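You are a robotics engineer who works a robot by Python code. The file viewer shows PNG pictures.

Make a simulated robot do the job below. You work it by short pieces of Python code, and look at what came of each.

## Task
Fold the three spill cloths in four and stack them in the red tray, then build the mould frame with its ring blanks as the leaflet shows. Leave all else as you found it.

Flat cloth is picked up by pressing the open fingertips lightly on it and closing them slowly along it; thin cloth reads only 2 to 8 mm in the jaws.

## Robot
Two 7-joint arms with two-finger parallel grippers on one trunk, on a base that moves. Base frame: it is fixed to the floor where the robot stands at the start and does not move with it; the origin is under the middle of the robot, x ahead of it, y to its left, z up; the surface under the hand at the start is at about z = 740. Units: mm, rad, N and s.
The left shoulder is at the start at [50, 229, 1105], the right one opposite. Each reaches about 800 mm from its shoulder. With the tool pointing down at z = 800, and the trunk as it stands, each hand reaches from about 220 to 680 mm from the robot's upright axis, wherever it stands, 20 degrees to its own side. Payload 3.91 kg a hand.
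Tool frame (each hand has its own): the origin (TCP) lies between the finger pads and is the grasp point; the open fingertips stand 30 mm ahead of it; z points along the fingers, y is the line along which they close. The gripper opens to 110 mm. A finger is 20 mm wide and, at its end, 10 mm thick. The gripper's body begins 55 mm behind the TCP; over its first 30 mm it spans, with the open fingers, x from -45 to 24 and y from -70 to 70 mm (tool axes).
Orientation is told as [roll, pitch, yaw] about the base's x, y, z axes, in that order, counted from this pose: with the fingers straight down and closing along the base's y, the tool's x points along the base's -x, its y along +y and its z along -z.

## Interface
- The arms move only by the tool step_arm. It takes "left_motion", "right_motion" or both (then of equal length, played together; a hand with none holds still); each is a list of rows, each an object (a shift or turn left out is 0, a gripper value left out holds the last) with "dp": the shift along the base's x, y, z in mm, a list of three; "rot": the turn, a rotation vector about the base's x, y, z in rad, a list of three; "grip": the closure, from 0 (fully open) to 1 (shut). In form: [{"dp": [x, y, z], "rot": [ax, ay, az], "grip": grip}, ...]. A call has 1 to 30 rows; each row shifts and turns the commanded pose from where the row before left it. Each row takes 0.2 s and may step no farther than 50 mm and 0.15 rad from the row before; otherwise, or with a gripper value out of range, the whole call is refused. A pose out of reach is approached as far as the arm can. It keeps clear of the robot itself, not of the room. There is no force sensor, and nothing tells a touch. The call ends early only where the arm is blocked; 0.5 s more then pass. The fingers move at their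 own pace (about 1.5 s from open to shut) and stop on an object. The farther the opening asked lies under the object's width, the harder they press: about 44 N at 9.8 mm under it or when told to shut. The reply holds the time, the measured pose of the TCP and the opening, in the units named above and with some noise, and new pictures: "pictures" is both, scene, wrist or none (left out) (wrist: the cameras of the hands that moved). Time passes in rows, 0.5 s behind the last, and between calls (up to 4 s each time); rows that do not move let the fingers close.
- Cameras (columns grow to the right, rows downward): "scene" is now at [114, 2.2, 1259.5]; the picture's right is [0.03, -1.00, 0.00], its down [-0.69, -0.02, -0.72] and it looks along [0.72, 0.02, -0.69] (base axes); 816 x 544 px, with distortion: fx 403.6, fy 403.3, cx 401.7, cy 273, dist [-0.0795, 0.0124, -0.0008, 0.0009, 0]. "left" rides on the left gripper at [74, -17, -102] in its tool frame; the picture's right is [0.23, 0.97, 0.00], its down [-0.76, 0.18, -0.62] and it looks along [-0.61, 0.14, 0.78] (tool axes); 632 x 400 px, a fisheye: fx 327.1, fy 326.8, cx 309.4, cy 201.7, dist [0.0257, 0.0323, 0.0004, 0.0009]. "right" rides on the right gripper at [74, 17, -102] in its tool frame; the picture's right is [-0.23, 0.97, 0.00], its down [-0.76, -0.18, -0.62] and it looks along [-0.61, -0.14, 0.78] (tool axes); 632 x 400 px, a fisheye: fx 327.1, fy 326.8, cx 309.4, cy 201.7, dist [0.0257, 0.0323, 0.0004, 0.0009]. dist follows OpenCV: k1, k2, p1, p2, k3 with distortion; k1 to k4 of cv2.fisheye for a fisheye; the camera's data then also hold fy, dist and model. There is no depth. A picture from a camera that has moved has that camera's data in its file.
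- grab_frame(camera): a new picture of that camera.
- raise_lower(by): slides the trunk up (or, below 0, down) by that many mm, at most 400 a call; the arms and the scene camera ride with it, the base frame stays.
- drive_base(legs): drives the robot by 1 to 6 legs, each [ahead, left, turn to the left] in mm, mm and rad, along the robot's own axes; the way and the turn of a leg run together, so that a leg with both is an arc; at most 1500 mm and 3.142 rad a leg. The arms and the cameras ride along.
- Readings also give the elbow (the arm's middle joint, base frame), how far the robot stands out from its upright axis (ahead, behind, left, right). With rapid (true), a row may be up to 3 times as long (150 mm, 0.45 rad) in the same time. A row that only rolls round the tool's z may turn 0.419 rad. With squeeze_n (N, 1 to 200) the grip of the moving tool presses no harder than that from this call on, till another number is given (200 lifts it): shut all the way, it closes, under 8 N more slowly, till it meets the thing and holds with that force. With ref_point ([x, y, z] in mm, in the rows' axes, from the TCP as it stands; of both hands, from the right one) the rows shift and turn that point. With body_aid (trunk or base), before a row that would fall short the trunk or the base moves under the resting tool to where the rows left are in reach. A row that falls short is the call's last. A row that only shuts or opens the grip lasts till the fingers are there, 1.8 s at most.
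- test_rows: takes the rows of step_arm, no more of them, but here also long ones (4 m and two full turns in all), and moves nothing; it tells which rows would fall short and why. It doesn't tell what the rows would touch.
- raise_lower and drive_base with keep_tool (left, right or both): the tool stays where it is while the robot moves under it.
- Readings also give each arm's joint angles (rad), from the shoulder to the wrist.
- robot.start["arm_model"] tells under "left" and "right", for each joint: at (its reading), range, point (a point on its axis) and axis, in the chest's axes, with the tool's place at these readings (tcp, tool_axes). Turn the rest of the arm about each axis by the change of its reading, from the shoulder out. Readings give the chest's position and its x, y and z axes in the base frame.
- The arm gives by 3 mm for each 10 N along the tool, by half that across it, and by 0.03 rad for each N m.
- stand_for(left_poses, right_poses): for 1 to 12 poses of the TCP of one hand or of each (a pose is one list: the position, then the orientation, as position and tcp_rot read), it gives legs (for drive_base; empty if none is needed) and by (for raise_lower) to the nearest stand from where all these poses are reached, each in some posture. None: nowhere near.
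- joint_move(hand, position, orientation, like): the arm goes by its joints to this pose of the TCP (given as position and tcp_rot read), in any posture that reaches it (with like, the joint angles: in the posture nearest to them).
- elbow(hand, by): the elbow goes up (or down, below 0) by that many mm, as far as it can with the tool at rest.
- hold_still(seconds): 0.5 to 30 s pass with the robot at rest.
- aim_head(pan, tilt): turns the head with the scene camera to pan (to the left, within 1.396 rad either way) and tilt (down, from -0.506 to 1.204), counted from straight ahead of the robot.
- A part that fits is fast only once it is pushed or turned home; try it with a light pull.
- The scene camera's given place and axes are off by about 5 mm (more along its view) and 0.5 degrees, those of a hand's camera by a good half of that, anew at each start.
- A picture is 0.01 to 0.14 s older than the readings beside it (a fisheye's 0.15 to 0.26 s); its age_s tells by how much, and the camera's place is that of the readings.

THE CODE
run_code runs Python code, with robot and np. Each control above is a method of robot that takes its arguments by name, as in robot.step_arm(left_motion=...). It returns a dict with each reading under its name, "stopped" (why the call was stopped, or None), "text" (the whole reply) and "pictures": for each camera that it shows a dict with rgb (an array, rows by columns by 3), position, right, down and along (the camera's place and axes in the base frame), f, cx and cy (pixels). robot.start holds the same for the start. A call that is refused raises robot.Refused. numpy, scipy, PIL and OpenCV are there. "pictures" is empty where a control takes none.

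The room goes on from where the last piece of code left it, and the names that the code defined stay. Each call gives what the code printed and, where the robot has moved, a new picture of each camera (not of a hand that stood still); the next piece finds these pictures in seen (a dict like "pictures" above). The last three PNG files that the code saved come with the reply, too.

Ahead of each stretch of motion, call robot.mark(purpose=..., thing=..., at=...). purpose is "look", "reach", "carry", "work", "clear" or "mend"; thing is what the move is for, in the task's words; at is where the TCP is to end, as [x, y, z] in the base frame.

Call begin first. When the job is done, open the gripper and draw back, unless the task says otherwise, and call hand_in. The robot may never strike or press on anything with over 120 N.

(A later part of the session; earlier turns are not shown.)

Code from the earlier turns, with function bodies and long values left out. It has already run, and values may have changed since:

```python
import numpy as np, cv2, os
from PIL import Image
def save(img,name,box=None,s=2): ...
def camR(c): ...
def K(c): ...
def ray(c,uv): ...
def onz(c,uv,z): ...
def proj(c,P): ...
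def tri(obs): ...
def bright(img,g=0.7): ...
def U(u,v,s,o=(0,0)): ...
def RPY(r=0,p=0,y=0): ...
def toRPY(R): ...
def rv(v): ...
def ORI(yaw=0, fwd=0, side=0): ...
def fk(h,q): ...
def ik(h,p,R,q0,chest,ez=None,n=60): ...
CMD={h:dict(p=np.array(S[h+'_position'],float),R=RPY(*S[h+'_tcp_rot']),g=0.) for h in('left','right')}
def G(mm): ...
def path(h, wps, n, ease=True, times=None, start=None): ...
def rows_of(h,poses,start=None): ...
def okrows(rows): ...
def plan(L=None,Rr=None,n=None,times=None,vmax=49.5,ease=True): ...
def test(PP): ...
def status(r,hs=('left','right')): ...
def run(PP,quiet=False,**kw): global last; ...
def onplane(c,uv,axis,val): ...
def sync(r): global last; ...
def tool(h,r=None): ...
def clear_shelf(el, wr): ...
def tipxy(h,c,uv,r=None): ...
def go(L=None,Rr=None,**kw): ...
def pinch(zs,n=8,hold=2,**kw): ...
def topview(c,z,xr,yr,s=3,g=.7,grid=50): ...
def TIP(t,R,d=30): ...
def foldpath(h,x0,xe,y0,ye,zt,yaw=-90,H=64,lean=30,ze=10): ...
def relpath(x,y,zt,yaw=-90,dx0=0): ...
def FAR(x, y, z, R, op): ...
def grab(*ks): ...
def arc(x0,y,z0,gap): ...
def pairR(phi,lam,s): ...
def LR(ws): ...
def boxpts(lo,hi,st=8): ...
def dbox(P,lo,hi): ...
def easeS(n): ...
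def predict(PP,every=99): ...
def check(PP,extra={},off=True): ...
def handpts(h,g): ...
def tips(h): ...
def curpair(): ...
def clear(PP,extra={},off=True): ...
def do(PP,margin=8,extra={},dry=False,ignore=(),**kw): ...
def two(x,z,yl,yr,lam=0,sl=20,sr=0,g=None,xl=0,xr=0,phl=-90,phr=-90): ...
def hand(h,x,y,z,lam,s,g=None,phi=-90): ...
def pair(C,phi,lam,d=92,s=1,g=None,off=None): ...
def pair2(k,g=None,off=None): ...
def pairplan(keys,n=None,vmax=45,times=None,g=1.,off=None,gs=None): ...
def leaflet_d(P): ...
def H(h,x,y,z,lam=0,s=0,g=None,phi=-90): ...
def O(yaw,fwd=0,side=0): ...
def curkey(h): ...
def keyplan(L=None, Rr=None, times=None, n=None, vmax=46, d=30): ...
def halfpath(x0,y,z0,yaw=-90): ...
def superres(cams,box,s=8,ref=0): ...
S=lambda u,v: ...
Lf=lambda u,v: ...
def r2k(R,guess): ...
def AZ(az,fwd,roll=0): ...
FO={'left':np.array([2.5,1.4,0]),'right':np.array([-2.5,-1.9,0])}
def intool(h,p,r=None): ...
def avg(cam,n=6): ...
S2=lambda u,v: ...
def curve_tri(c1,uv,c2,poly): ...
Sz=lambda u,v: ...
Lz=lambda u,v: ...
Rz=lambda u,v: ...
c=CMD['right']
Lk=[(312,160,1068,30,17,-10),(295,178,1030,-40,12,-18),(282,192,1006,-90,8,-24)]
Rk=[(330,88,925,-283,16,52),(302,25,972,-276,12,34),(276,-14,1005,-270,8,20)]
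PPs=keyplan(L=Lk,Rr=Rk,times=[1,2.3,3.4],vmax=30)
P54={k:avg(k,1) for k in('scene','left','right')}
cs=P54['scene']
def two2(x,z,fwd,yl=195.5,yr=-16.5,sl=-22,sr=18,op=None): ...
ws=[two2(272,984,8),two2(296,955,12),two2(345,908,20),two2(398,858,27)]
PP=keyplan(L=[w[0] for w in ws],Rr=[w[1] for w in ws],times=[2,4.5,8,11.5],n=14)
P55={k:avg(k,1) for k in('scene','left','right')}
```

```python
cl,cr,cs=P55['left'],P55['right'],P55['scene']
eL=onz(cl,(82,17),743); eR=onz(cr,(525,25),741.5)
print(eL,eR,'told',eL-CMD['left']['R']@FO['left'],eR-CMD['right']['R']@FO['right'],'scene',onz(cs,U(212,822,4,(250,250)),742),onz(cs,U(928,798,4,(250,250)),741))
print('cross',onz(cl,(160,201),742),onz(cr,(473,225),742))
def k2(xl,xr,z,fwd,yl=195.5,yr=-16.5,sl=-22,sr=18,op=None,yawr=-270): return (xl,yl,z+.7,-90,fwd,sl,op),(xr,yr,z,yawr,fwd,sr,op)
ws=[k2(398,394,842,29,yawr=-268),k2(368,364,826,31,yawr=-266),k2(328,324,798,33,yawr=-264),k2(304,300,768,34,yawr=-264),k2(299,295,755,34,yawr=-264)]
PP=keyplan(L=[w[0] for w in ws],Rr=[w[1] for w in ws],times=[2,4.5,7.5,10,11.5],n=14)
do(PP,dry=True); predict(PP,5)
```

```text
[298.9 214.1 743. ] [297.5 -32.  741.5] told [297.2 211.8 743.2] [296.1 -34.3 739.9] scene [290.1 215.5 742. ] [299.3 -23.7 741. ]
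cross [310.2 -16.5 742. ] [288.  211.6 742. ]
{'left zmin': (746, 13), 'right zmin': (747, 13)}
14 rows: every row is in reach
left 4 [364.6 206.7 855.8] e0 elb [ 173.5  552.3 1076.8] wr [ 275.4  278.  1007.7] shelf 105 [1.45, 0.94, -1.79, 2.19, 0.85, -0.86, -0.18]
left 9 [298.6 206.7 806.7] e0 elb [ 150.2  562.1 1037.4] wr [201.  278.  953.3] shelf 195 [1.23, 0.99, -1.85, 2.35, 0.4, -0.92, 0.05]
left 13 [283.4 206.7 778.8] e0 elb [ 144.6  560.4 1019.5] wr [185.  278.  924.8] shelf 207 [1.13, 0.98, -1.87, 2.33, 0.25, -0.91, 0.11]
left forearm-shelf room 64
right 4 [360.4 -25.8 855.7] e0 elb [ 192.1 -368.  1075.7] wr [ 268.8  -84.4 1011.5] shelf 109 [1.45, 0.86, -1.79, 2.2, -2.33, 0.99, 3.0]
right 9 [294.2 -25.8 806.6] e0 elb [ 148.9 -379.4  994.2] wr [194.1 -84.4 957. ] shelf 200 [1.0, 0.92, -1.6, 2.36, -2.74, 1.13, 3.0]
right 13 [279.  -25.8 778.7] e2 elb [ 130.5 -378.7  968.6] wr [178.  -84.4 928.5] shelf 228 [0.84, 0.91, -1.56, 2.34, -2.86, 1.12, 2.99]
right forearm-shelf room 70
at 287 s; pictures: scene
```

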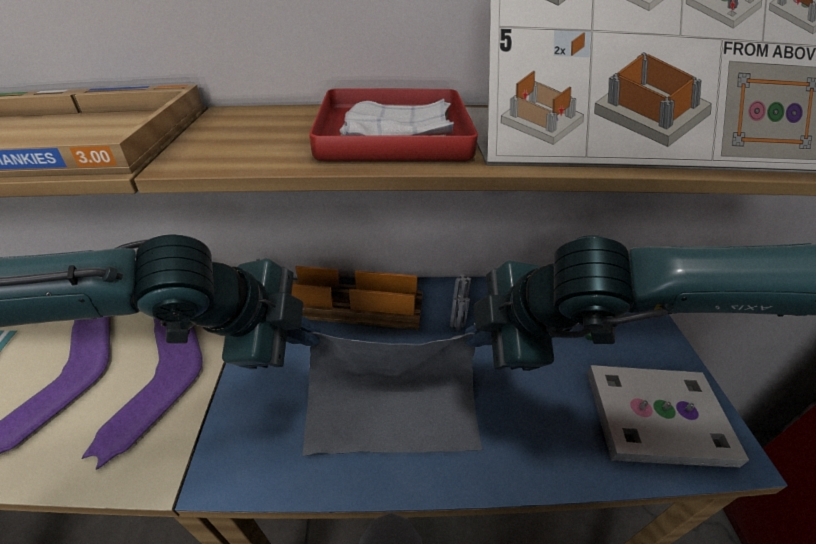

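```python
def k2(xl,xr,z,fl,fr,sr,yawr,yl=195.5,yr=-16.5,sl=-22,op=None): return (xl,yl,z+.7,-90,fl,sl,op),(xr,yr,z,yawr,fr,sr,op)
ws=[k2(404,401,842,28,24,20,-266),k2(380,379,826,30,22,22,-262),k2(342,343,798,32,21,24,-260),k2(317,319,768,33,21,24,-259),k2(312,314.5,754,33,21,24,-259)]
PP=keyplan(L=[w[0] for w in ws],Rr=[w[1] for w in ws],times=[2,4.5,7.5,10,11.5],n=14)
do(PP,dry=True); predict(PP,4)
```

```text
{'left zmin': (745, 13), 'right zmin': (747, 13)}
14 rows: every row is in reach
left 3 [387.2 206.7 862.2] e0 elb [ 182.7  545.2 1084. ] wr [ 303.1  278.  1017. ] shelf 76 [1.49, 0.91, -1.78, 2.1, 0.99, -0.84, -0.27]
left 7 [336.5 206.7 830.2] e0 elb [ 164.1  556.9 1058.7] wr [244.3 278.  980.2] shelf 145 [1.35, 0.97, -1.82, 2.26, 0.65, -0.87, -0.07]
left 11 [298.8 206.7 785.1] e0 elb [ 150.5  558.7 1026.8] wr [202.9 278.  932.9] shelf 200 [1.17, 0.98, -1.85, 2.3, 0.35, -0.88, 0.06]
left 13 [296.9 206.7 778. ] e0 elb [ 149.8  557.9 1022.8] wr [201.  278.  925.8] shelf 202 [1.15, 0.97, -1.86, 2.29, 0.32, -0.88, 0.07]
left forearm-shelf room 63
right 3 [386.8 -27.1 862.9] e0 elb [ 202.6 -359.3 1110.4] wr [ 316.6  -94.  1026.3] shelf 60 [1.62, 0.82, -1.9, 2.05, -2.0, 0.83, 2.8]
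right 7 [341.8 -28.6 831.4] e0 elb [ 187.4 -374.  1092.4] wr [ 279.3 -105.2  993.6] shelf 107 [1.55, 0.89, -1.95, 2.16, -2.13, 0.77, 2.81]
right 11 [306.4 -28.7 786.7] e0 elb [ 180.4 -376.8 1062.8] wr [ 244.2 -105.9  948.7] shelf 161 [1.4, 0.9, -1.98, 2.2, -2.38, 0.76, 2.92]
right 13 [304.7 -28.7 779.6] e0 elb [ 180.3 -376.  1058.4] wr [ 242.5 -105.9  941.7] shelf 167 [1.38, 0.9, -1.99, 2.2, -2.41, 0.75, 2.93]
right forearm-shelf room 58
at 287 s; pictures: scene
```

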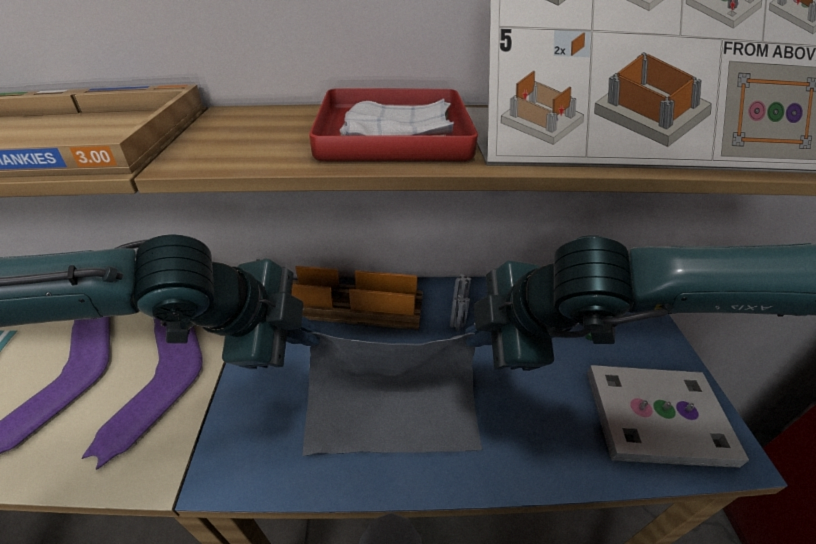

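```python
do(PP)
P56={k:avg(k,1) for k in('scene','left','right')}
save(bright(P56['scene']['rgb'],.6),'a.png',(250,320,550,520),4)
save(bright(P56['left']['rgb'],.55),'b.png',(180,20,560,260),3.4)
save(bright(P56['right']['rgb'],.55),'c.png',(60,20,440,260),3.4)
```

```text
{'left zmin': (745, 13), 'right zmin': (747, 13)}
14 rows: every row is in reach
left p [296.8 207.4 778.6] err [-0.1  0.7  0.6] rerr(deg) [ 0.2 -0.1 -0.1] open 1.9 elbow [148.0, 557.9, 1020.9] q [1.138, 0.974, -1.843, 2.292, 0.319, -0.885, 0.063]
right p [302.8 -29.5 779.3] err [-1.9 -0.8 -0.3] rerr(deg) [-0.2  0.1 -0.1] open 1.8 elbow [159.0, -382.9, 1023.0] q [1.157, 0.939, -1.733, 2.199, -2.381, 0.852, 2.791]
chest [-72.0, 83.9, 1106.0] stopped None t 290.4
at 290 s; pictures: scene, right, left, a.png, b.png, c.png
```

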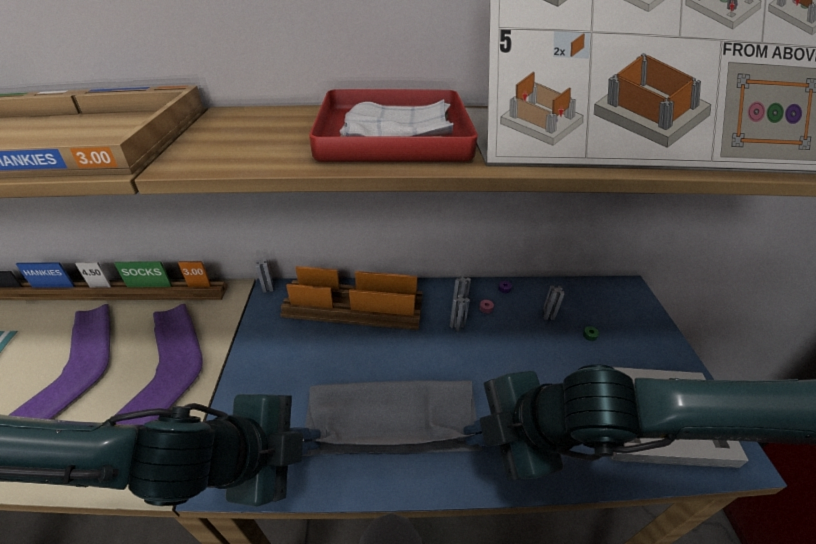

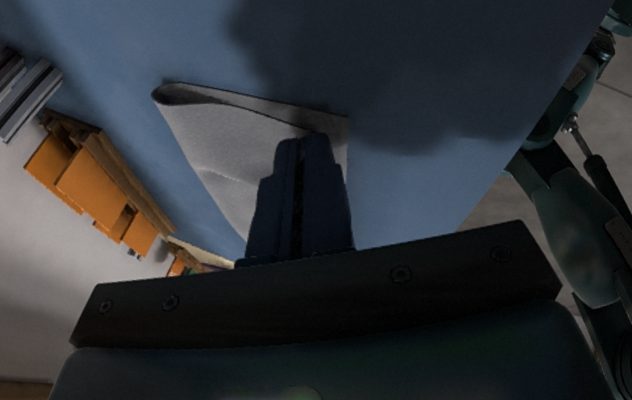

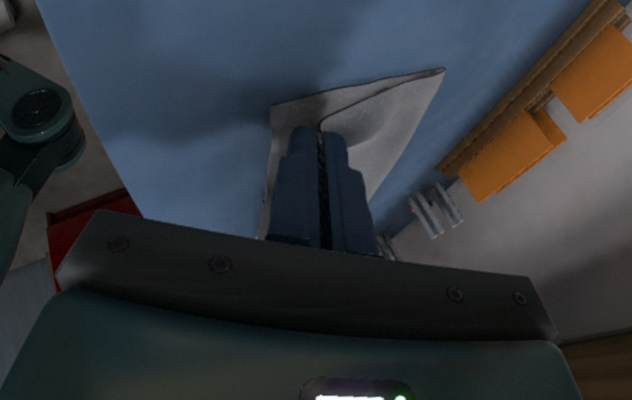

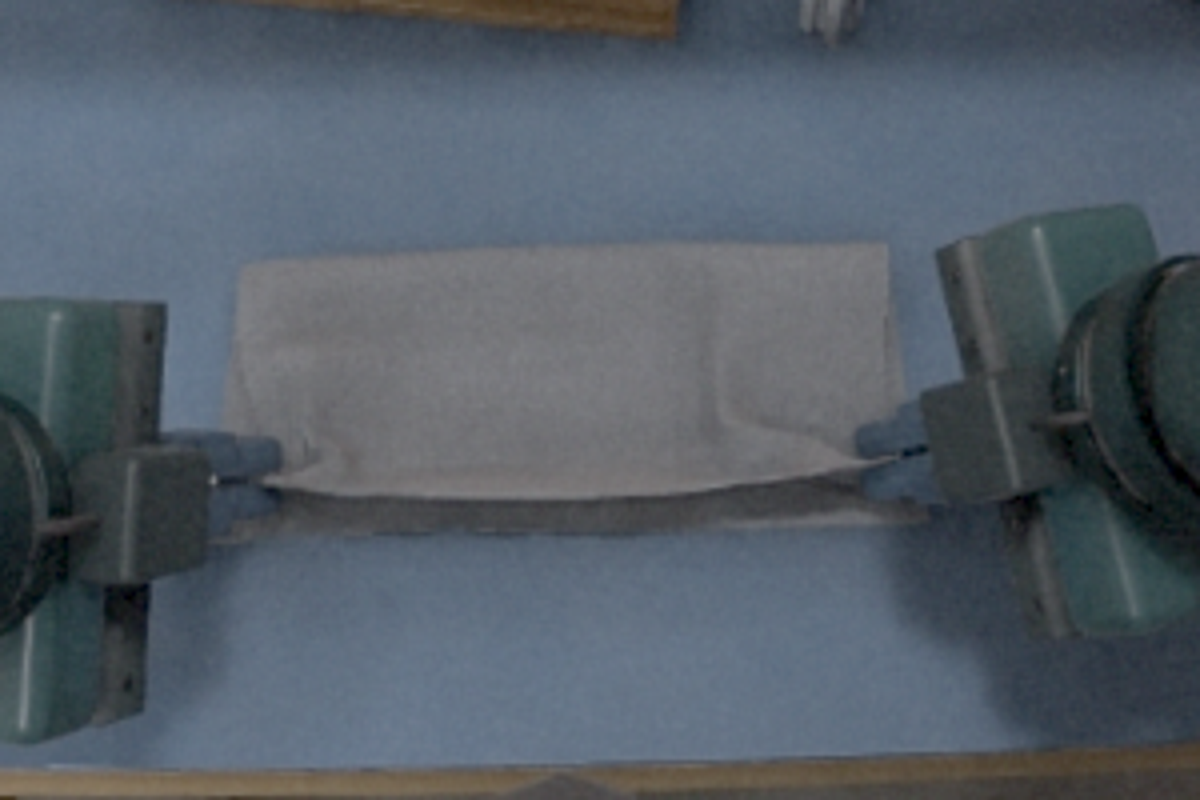

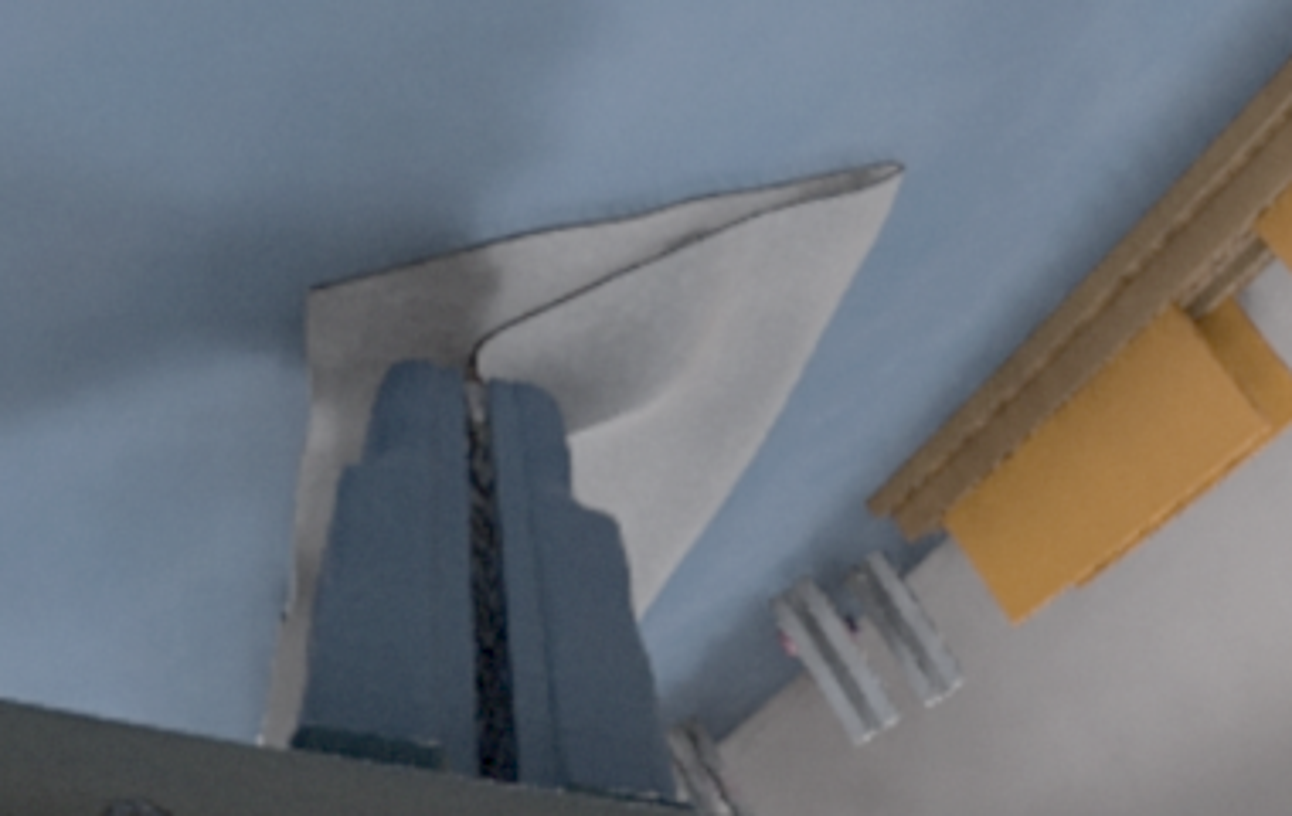

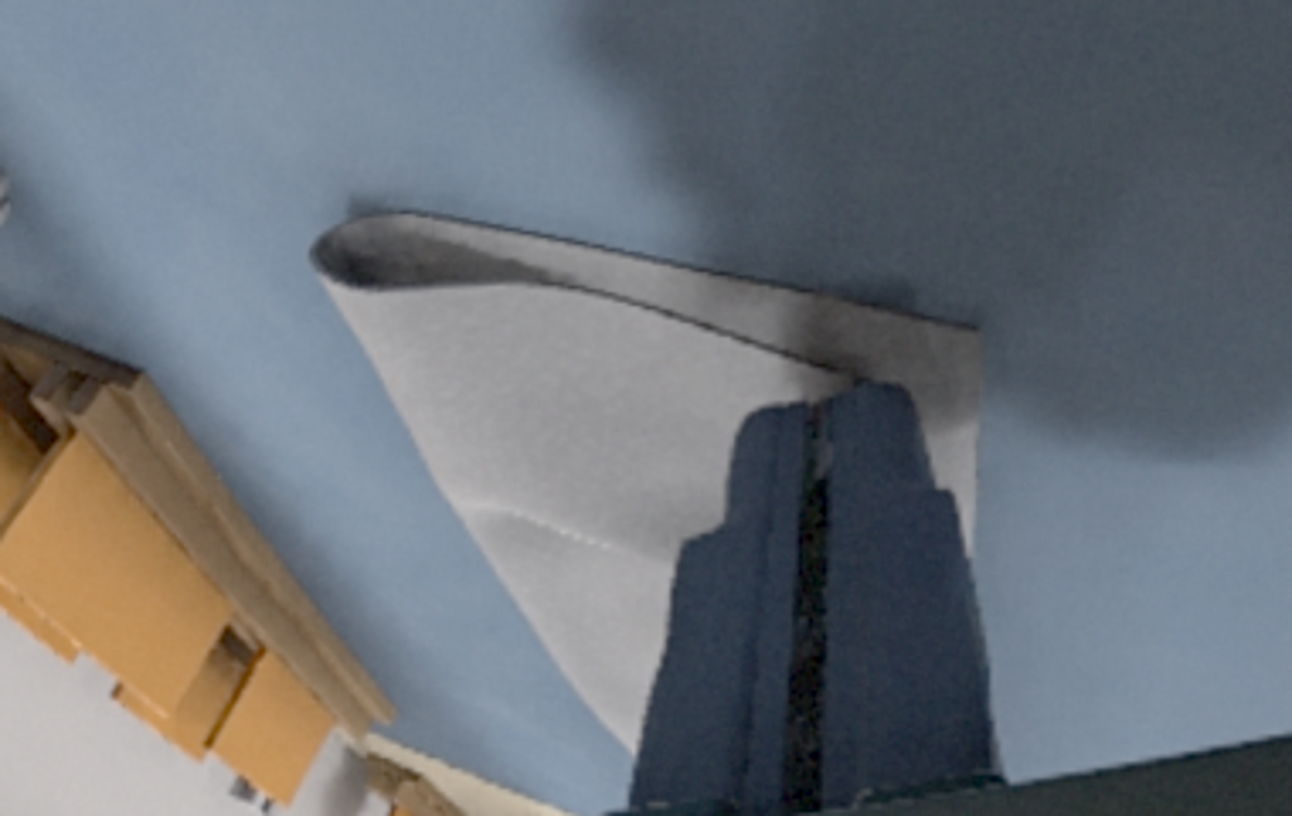

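```python
robot.mark(purpose='clear',thing='grey spill cloth',at=[285,-50,815])
PP=keyplan(L=[(310,198,758.5,-90,33,-22,12),(301,204,771,-90,29,-20,18),(293,208,790,-86,22,-16,24)],
           Rr=[(313,-19,757,-259,21,24,12),(305,-26,769,-258,19,22,18),(300,-31,789,-254,15,18,24)],times=[2,4,5.5],n=6)
do(PP,quiet=True)
Pm=grab('scene')
Image.fromarray(topview(Pm['scene'],743,(260,460),(-70,250),s=3.5,grid=50,g=.6)).save('a.png')
PPh=keyplan(L=[(290,185,800,-52,10,-8,45),(308,115,784,-12,2,-1,60),(315,90,766,0,1,0,62)],Rr=[(345,-5,800,-225,3,8,45),(400,62,785,-190,-9,1,60),(408,88,768,-180,-11,0,62)],times=[5,10,12])
do(PPh,dry=True); predict(PPh)
```

```text
{'left zmin': (745, 1), 'right zmin': (746, 0)}
6 rows: every row is in reach
{'left zmin': (765, 15), 'right shelf': (5, 9), 'right zmin': (766, 15), 'hands': (24, 15), 'right forearm': (11, 11)}
16 rows: every row is in reach
NOT OK ['right shelf'] True
left 15 [314.5  90.  796. ] e0 elb [ 264.  386. 1009.] wr [311.1  90.  986. ] shelf 85 [1.25, 0.3, -1.59, 1.77, 1.23, -1.51, 1.48]
left forearm-shelf room 83
right 15 [413.7  88.  797.4] e0 elb [ 283.6 -153.4 1050.7] wr [450.  88. 984.] shelf 22 [1.4, 0.09, -1.72, 1.1, -1.49, 1.45, 1.01]
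right forearm-shelf room 11
at 292 s; pictures: scene, right, left, a.png
```

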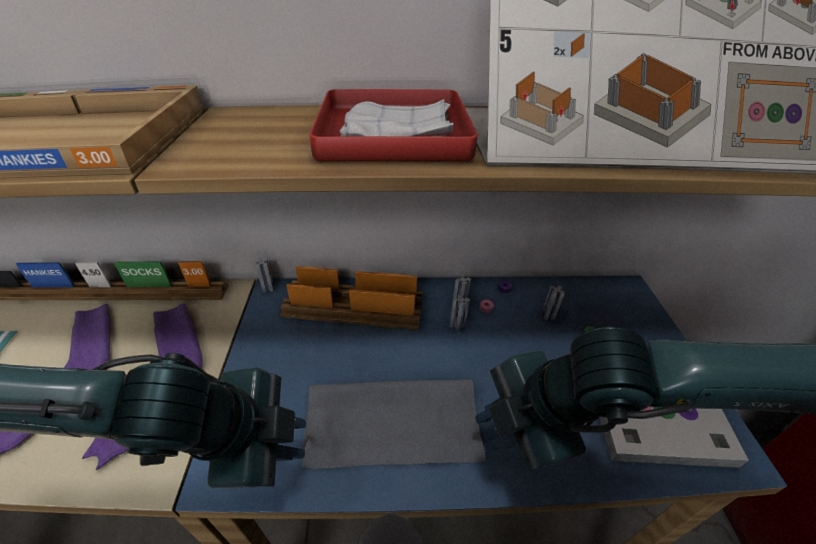

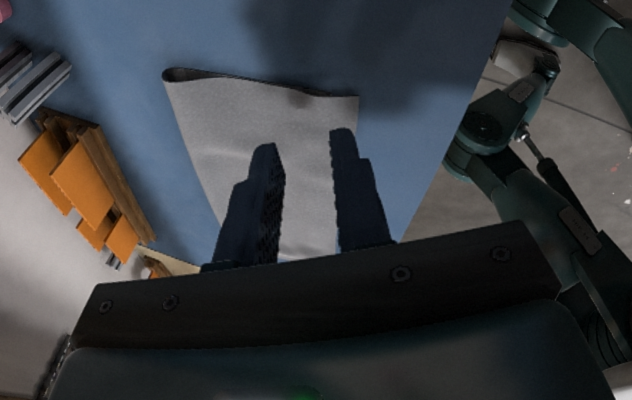

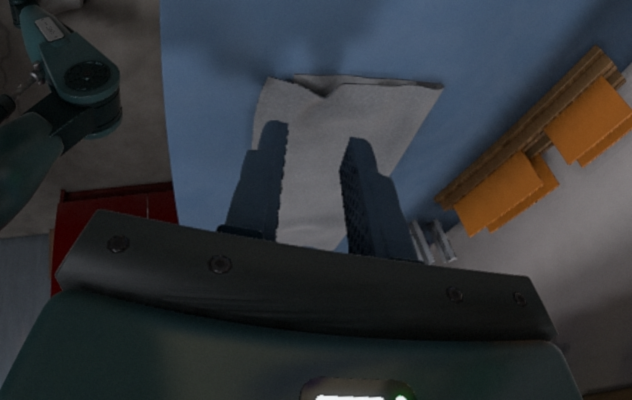

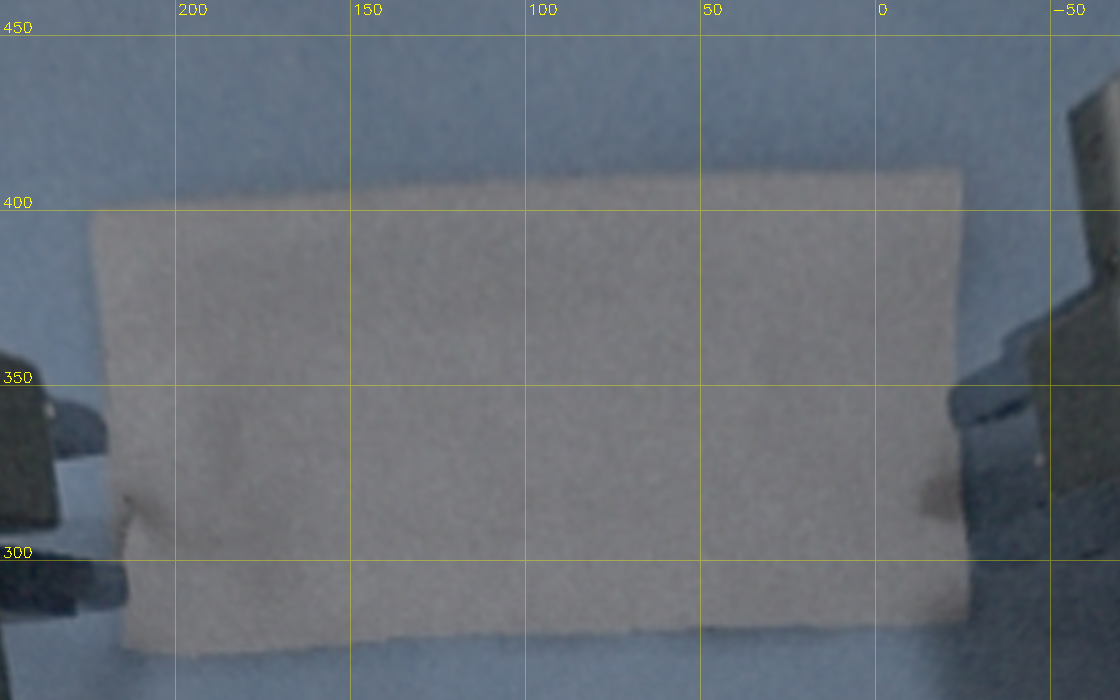

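```python
PPh=keyplan(L=[(289,185,795,-52,10,-8,45),(305,116,782,-12,2,-1,60),(311,91,764,0,1.5,0,64)],Rr=[(335,-5,788,-225,3,8,45),(380,62,776,-190,-10,1,60),(391,88.5,768,-180,-13,0,62)],times=[5,10,12])
robot.mark(purpose='reach',thing='grey spill cloth',at=[393,89,768])
do(PPh)
P57=grab()
Image.fromarray(topview(P57['left'],743,(260,430),(-50,230),s=4,grid=25,g=.6)).save('a.png')
Image.fromarray(topview(P57['right'],742,(260,430),(-50,230),s=4,grid=25,g=.6)).save('b.png')
```

```text
{'left zmin': (763, 15), 'right shelf': (20, 10), 'right zmin': (766, 15), 'hands': (13, 12), 'right forearm': (24, 12)}
16 rows: every row is in reach
left p [309.9  91.4 794.5] err [-0.3  0.4  0.5] rerr(deg) [ 0.   0.1 -0.1] open 63.6 elbow [263.0, 388.0, 1007.1] q [1.243, 0.309, -1.597, 1.787, 1.215, -1.515, 1.491]
right p [396.3  88.3 797.2] err [-1.4 -0.2 -0. ] rerr(deg) [ 0.   0.2 -0.1] open 61.3 elbow [283.0, -160.1, 1046.9] q [1.396, 0.112, -1.709, 1.164, -1.468, 1.471, 1.045]
chest [-72.1, 83.9, 1104.5] stopped None t 296.2
at 296 s; pictures: scene, right, left, a.png, b.png
```

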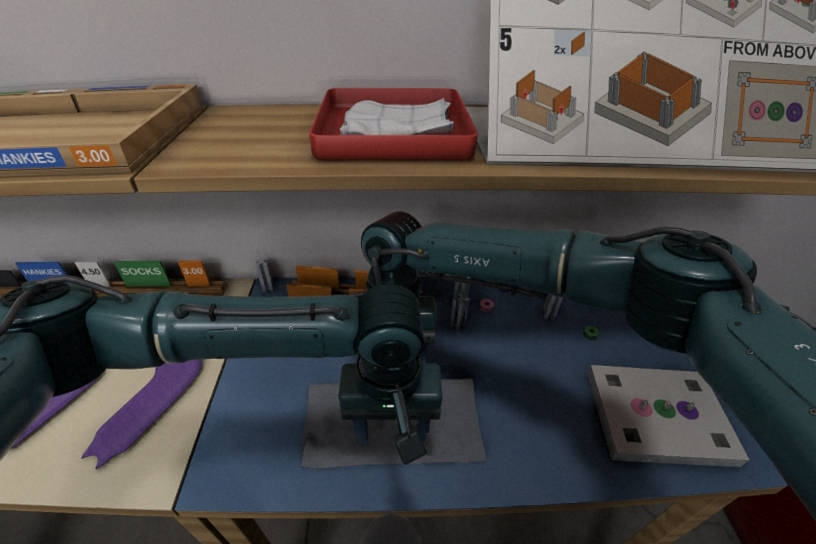

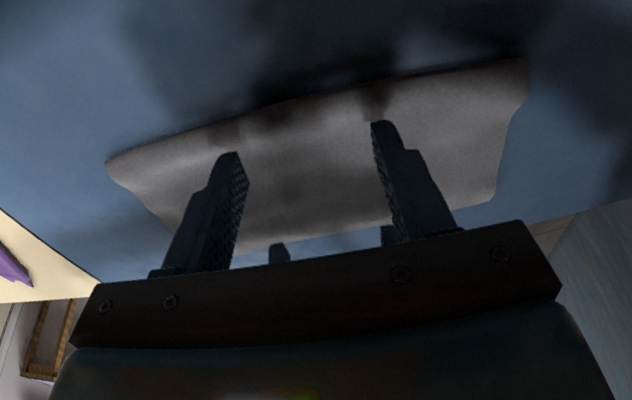

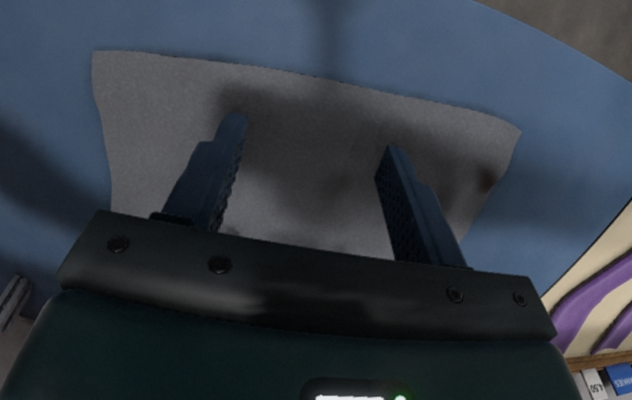

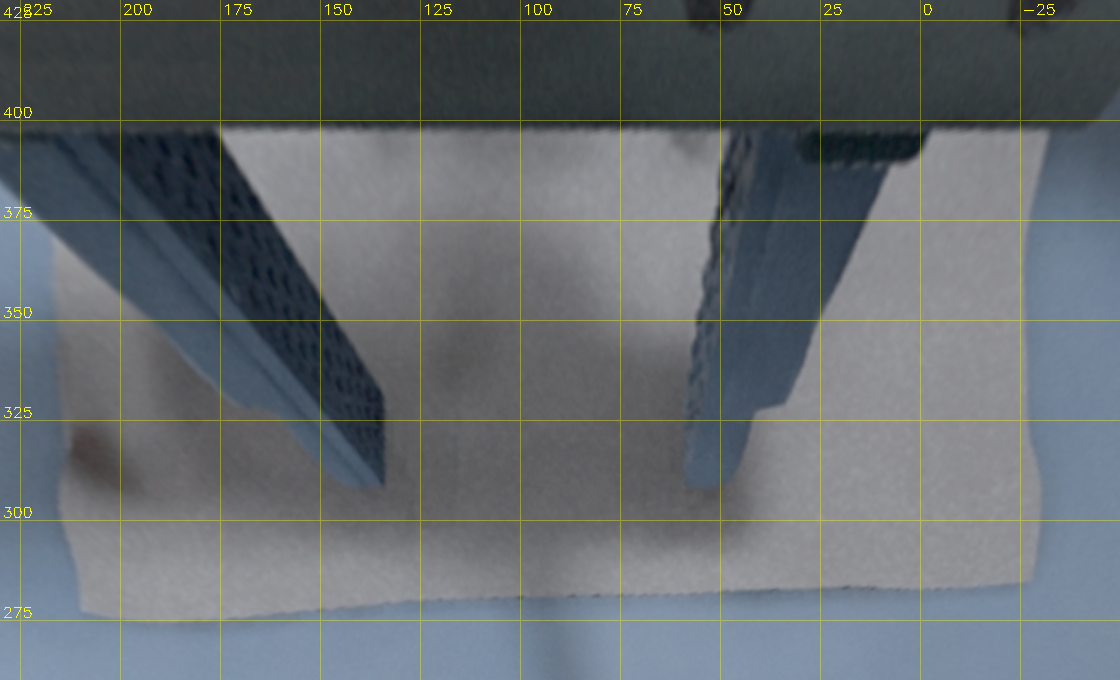

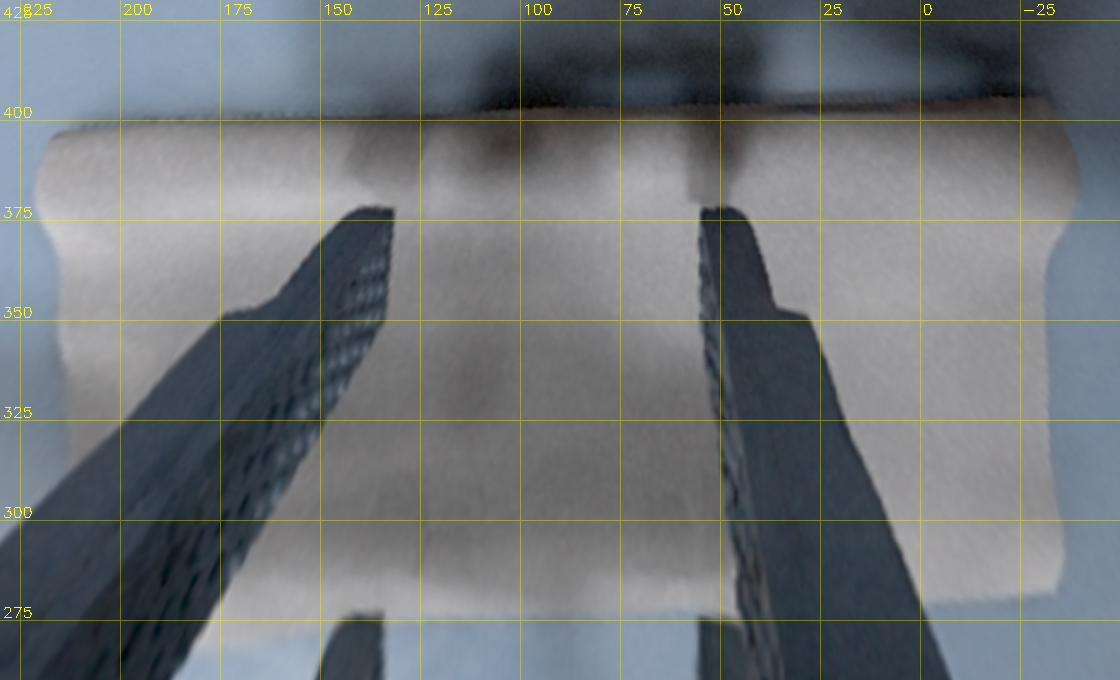

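```python
PP=keyplan(L=[(313.5,92,750,0,.8,0,64),(314,92,738.3,0,.5,0,64)],Rr=[(390.5,90.5,752,-180,-14.5,0,62),(390,90.6,739.8,-180,-15,0,62)],times=[1,2.2],n=6)
do(PP)
```

```text
{'left zmin': (737, 5), 'right shelf': (38, 0), 'right zmin': (737, 5), 'hands': (13, 4), 'right forearm': (29, 0)}
6 rows: every row is in reach
left p [313.3  93.  771.3] err [-0.4  1.   3. ] rerr(deg) [ 0.2  0.  -0.2] open 63.6 elbow [259.0, 385.9, 996.0] q [1.206, 0.302, -1.616, 1.731, 1.192, -1.48, 1.452]
right p [396.2  90.1 772.3] err [-1.6 -0.5  3.5] rerr(deg) [ 0.1 -0.3 -0.1] open 61.2 elbow [280.1, -149.1, 1033.0] q [1.346, 0.079, -1.721, 1.079, -1.47, 1.454, 0.995]
chest [-73.3, 83.7, 1104.7] stopped None t 297.6
at 298 s; pictures: scene, right, left
```

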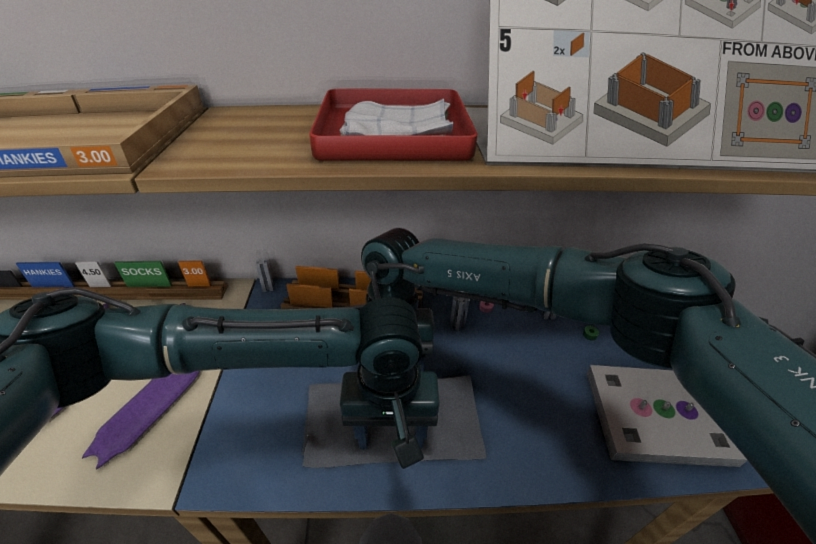

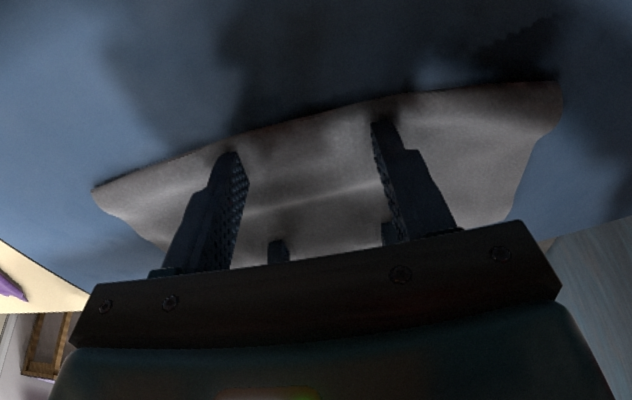

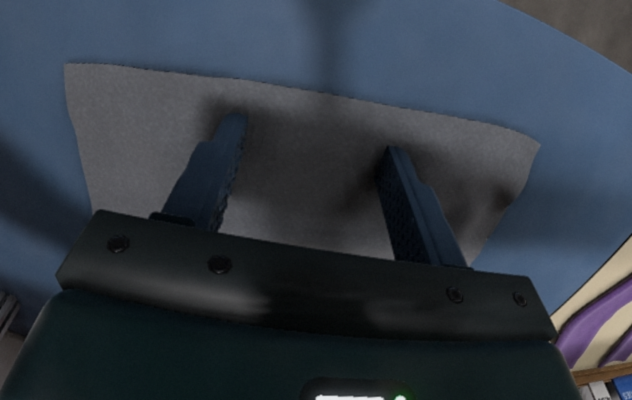

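```python
robot.mark(purpose='work',thing='grey spill cloth',at=CMD['right']['p'].tolist())
r=pinch({'left':CMD['left']['p'][2]-.6,'right':CMD['right']['p'][2]},n=12,hold=1)
P58=grab()
save(bright(P58['left']['rgb'],.55),'a.png',(60,20,580,270),2.6)
save(bright(P58['right']['rgb'],.55),'b.png',(60,20,580,270),2.6)
```

```text
left p [313.7  92.8 771.2] err [-0.   0.8  3.5] rerr(deg) [-0.1 -0.1  0.1] open 10.6 elbow [259.1, 387.0, 995.0] q [1.201, 0.305, -1.611, 1.733, 1.189, -1.48, 1.456]
right p [396.4  90.7 772.3] err [-1.4  0.1  3.5] rerr(deg) [ 0.3 -0.3  0.2] open 3.5 elbow [280.1, -148.8, 1031.9] q [1.346, 0.077, -1.719, 1.077, -1.47, 1.454, 0.988]
chest [-73.1, 83.9, 1104.4] stopped None t 312.9
at 313 s; pictures: scene, right, left, a.png, b.png
```

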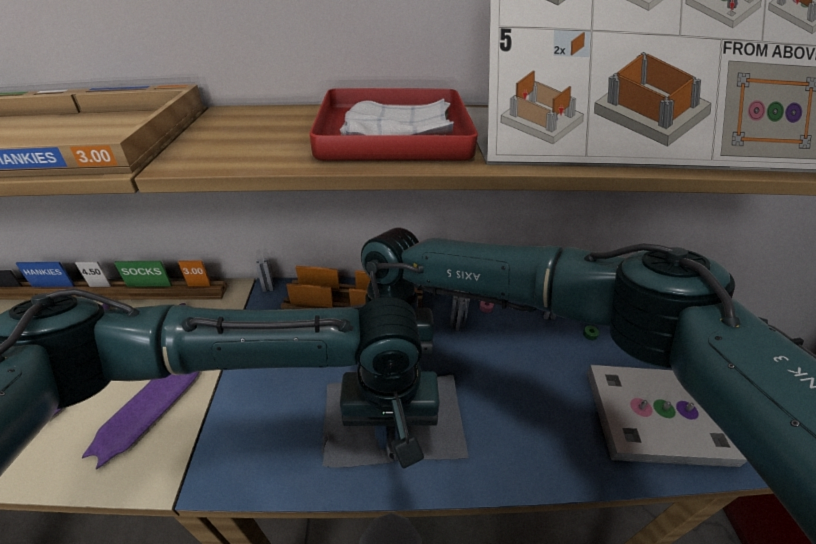

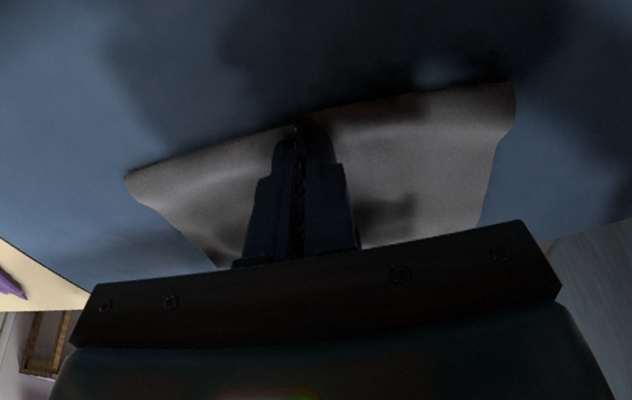

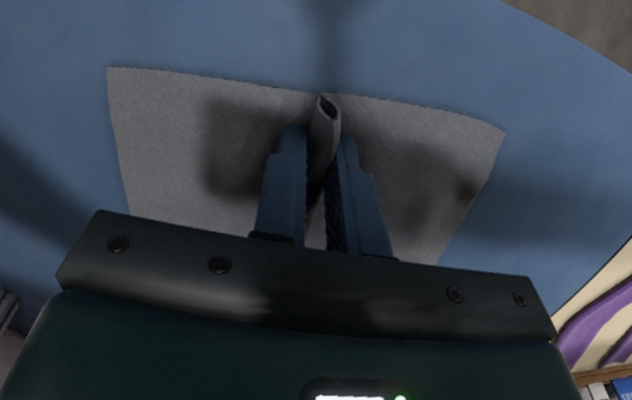

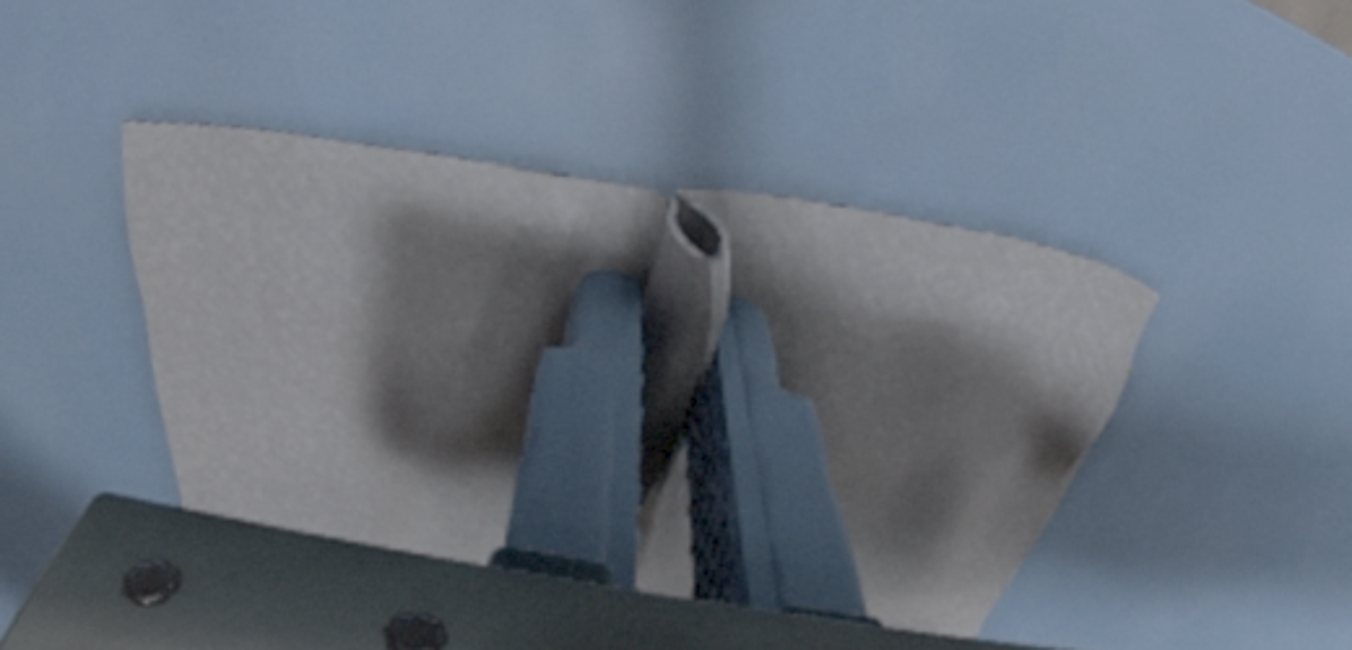

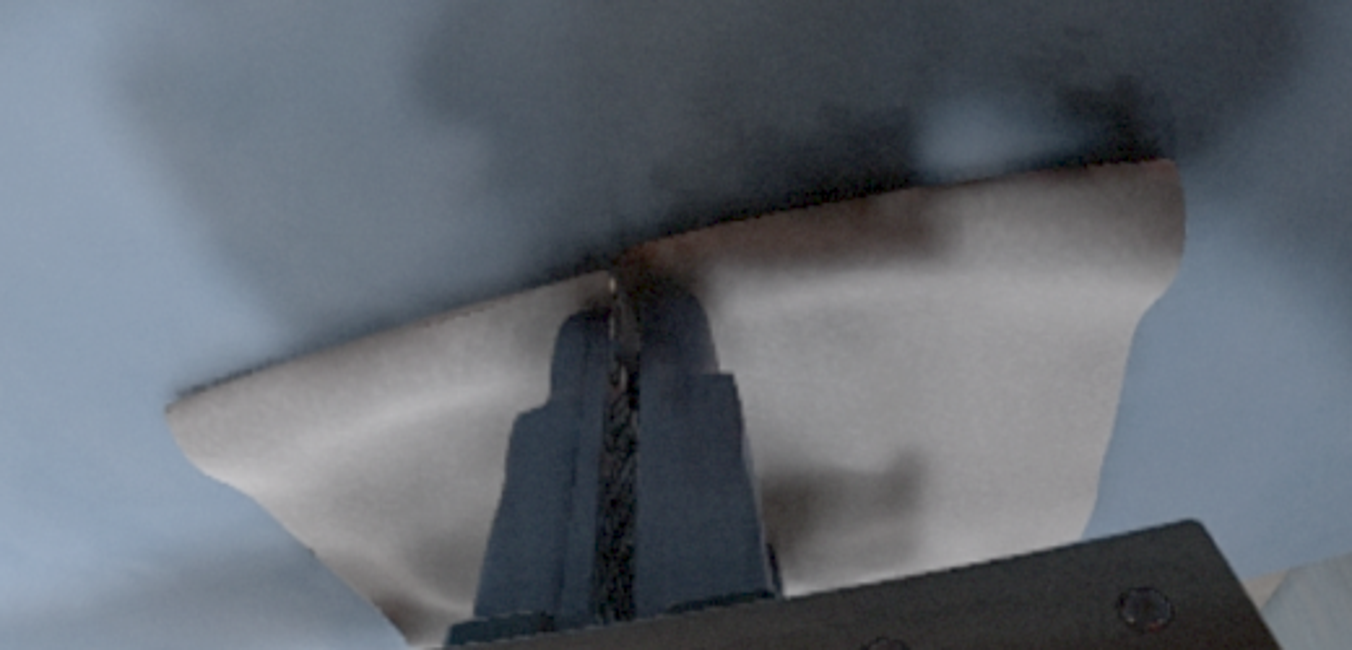

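```python
a,b=tips('left'),tips('right')
OFFp={'left':np.array([2.4,-3,-1.3]),'right':np.array([-1.9,-5,-.4])}
C0=((a-OFFp['left'])+(b-OFFp['right']))/2; d0=np.linalg.norm(((a-OFFp['left'])-(b-OFFp['right']))[:2]); print(C0,d0)
OFF={h:OFFp[h]*[1,1,0] for h in OFFp}
x0,y0=C0[:2]; d0=round(d0)
K1=[(x0,y0,740,0,0,d0,.5,-15),(x0-3,y0,762,-1,0,d0,1.5,-14.5),(x0-26,y0,788,-7,0,d0,5,-11)]
K2=[K1[-1],(296,94,825,-20,2,d0,10,-6),(280,93,870,-36,5,d0,13,-3),(278,92,925,-55,9,d0,14,-2),(285,90,1025,-78,22,d0,14,-2),(320,89,1150,-88,40,d0,14,-2),(385,88,1222,-90,52,d0,14,-2),(450,88,1232,-90,54,d0,14,-2)]
PPa=pairplan(K1,off=OFFp,times=[2,4],n=6)
PPall=pairplan(K1+K2[1:],off=OFFp,vmax=34); do(PPall,dry=True)
robot.mark(purpose='carry',thing='grey spill cloth',at=[482,40,1136])
do(PPa)
P59=grab()
save(bright(P59['left']['rgb'],.55),'a.png',(60,0,580,270),2.6)
save(bright(P59['right']['rgb'],.55),'b.png',(60,0,580,270),2.6)
```

```text
[351.8  95.3 739.6] 80.30224156273603
{'left zmin': (746, 0), 'right shelf': (8, 3), 'right zmin': (745, 0), 'hands': (11, 4), 'right forearm': (14, 3)}
22 rows: every row is in reach
{'left zmin': (742, 0), 'right shelf': (14, 5), 'right zmin': (740, 0), 'hands': (11, 1), 'right forearm': (21, 5)}
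6 rows: every row is in reach
left p [285.5  98.6 817. ] err [-0.4  1.1  0.4] rerr(deg) [ 0.1  0.2 -0.1] open 10.4 elbow [263.0, 400.9, 1018.8] q [1.279, 0.351, -1.606, 1.953, 1.183, -1.545, 1.489]
right p [367.3  83.7 816.6] err [-1.9 -1.  -0.4] rerr(deg) [ 0.   0.3 -0.1] open 3.5 elbow [282.0, -189.9, 1058.9] q [1.429, 0.208, -1.702, 1.4, -1.487, 1.438, 1.304]
chest [-72.4, 84.0, 1105.0] stopped None t 314.6
at 315 s; pictures: scene, right, left, a.png, b.png
```

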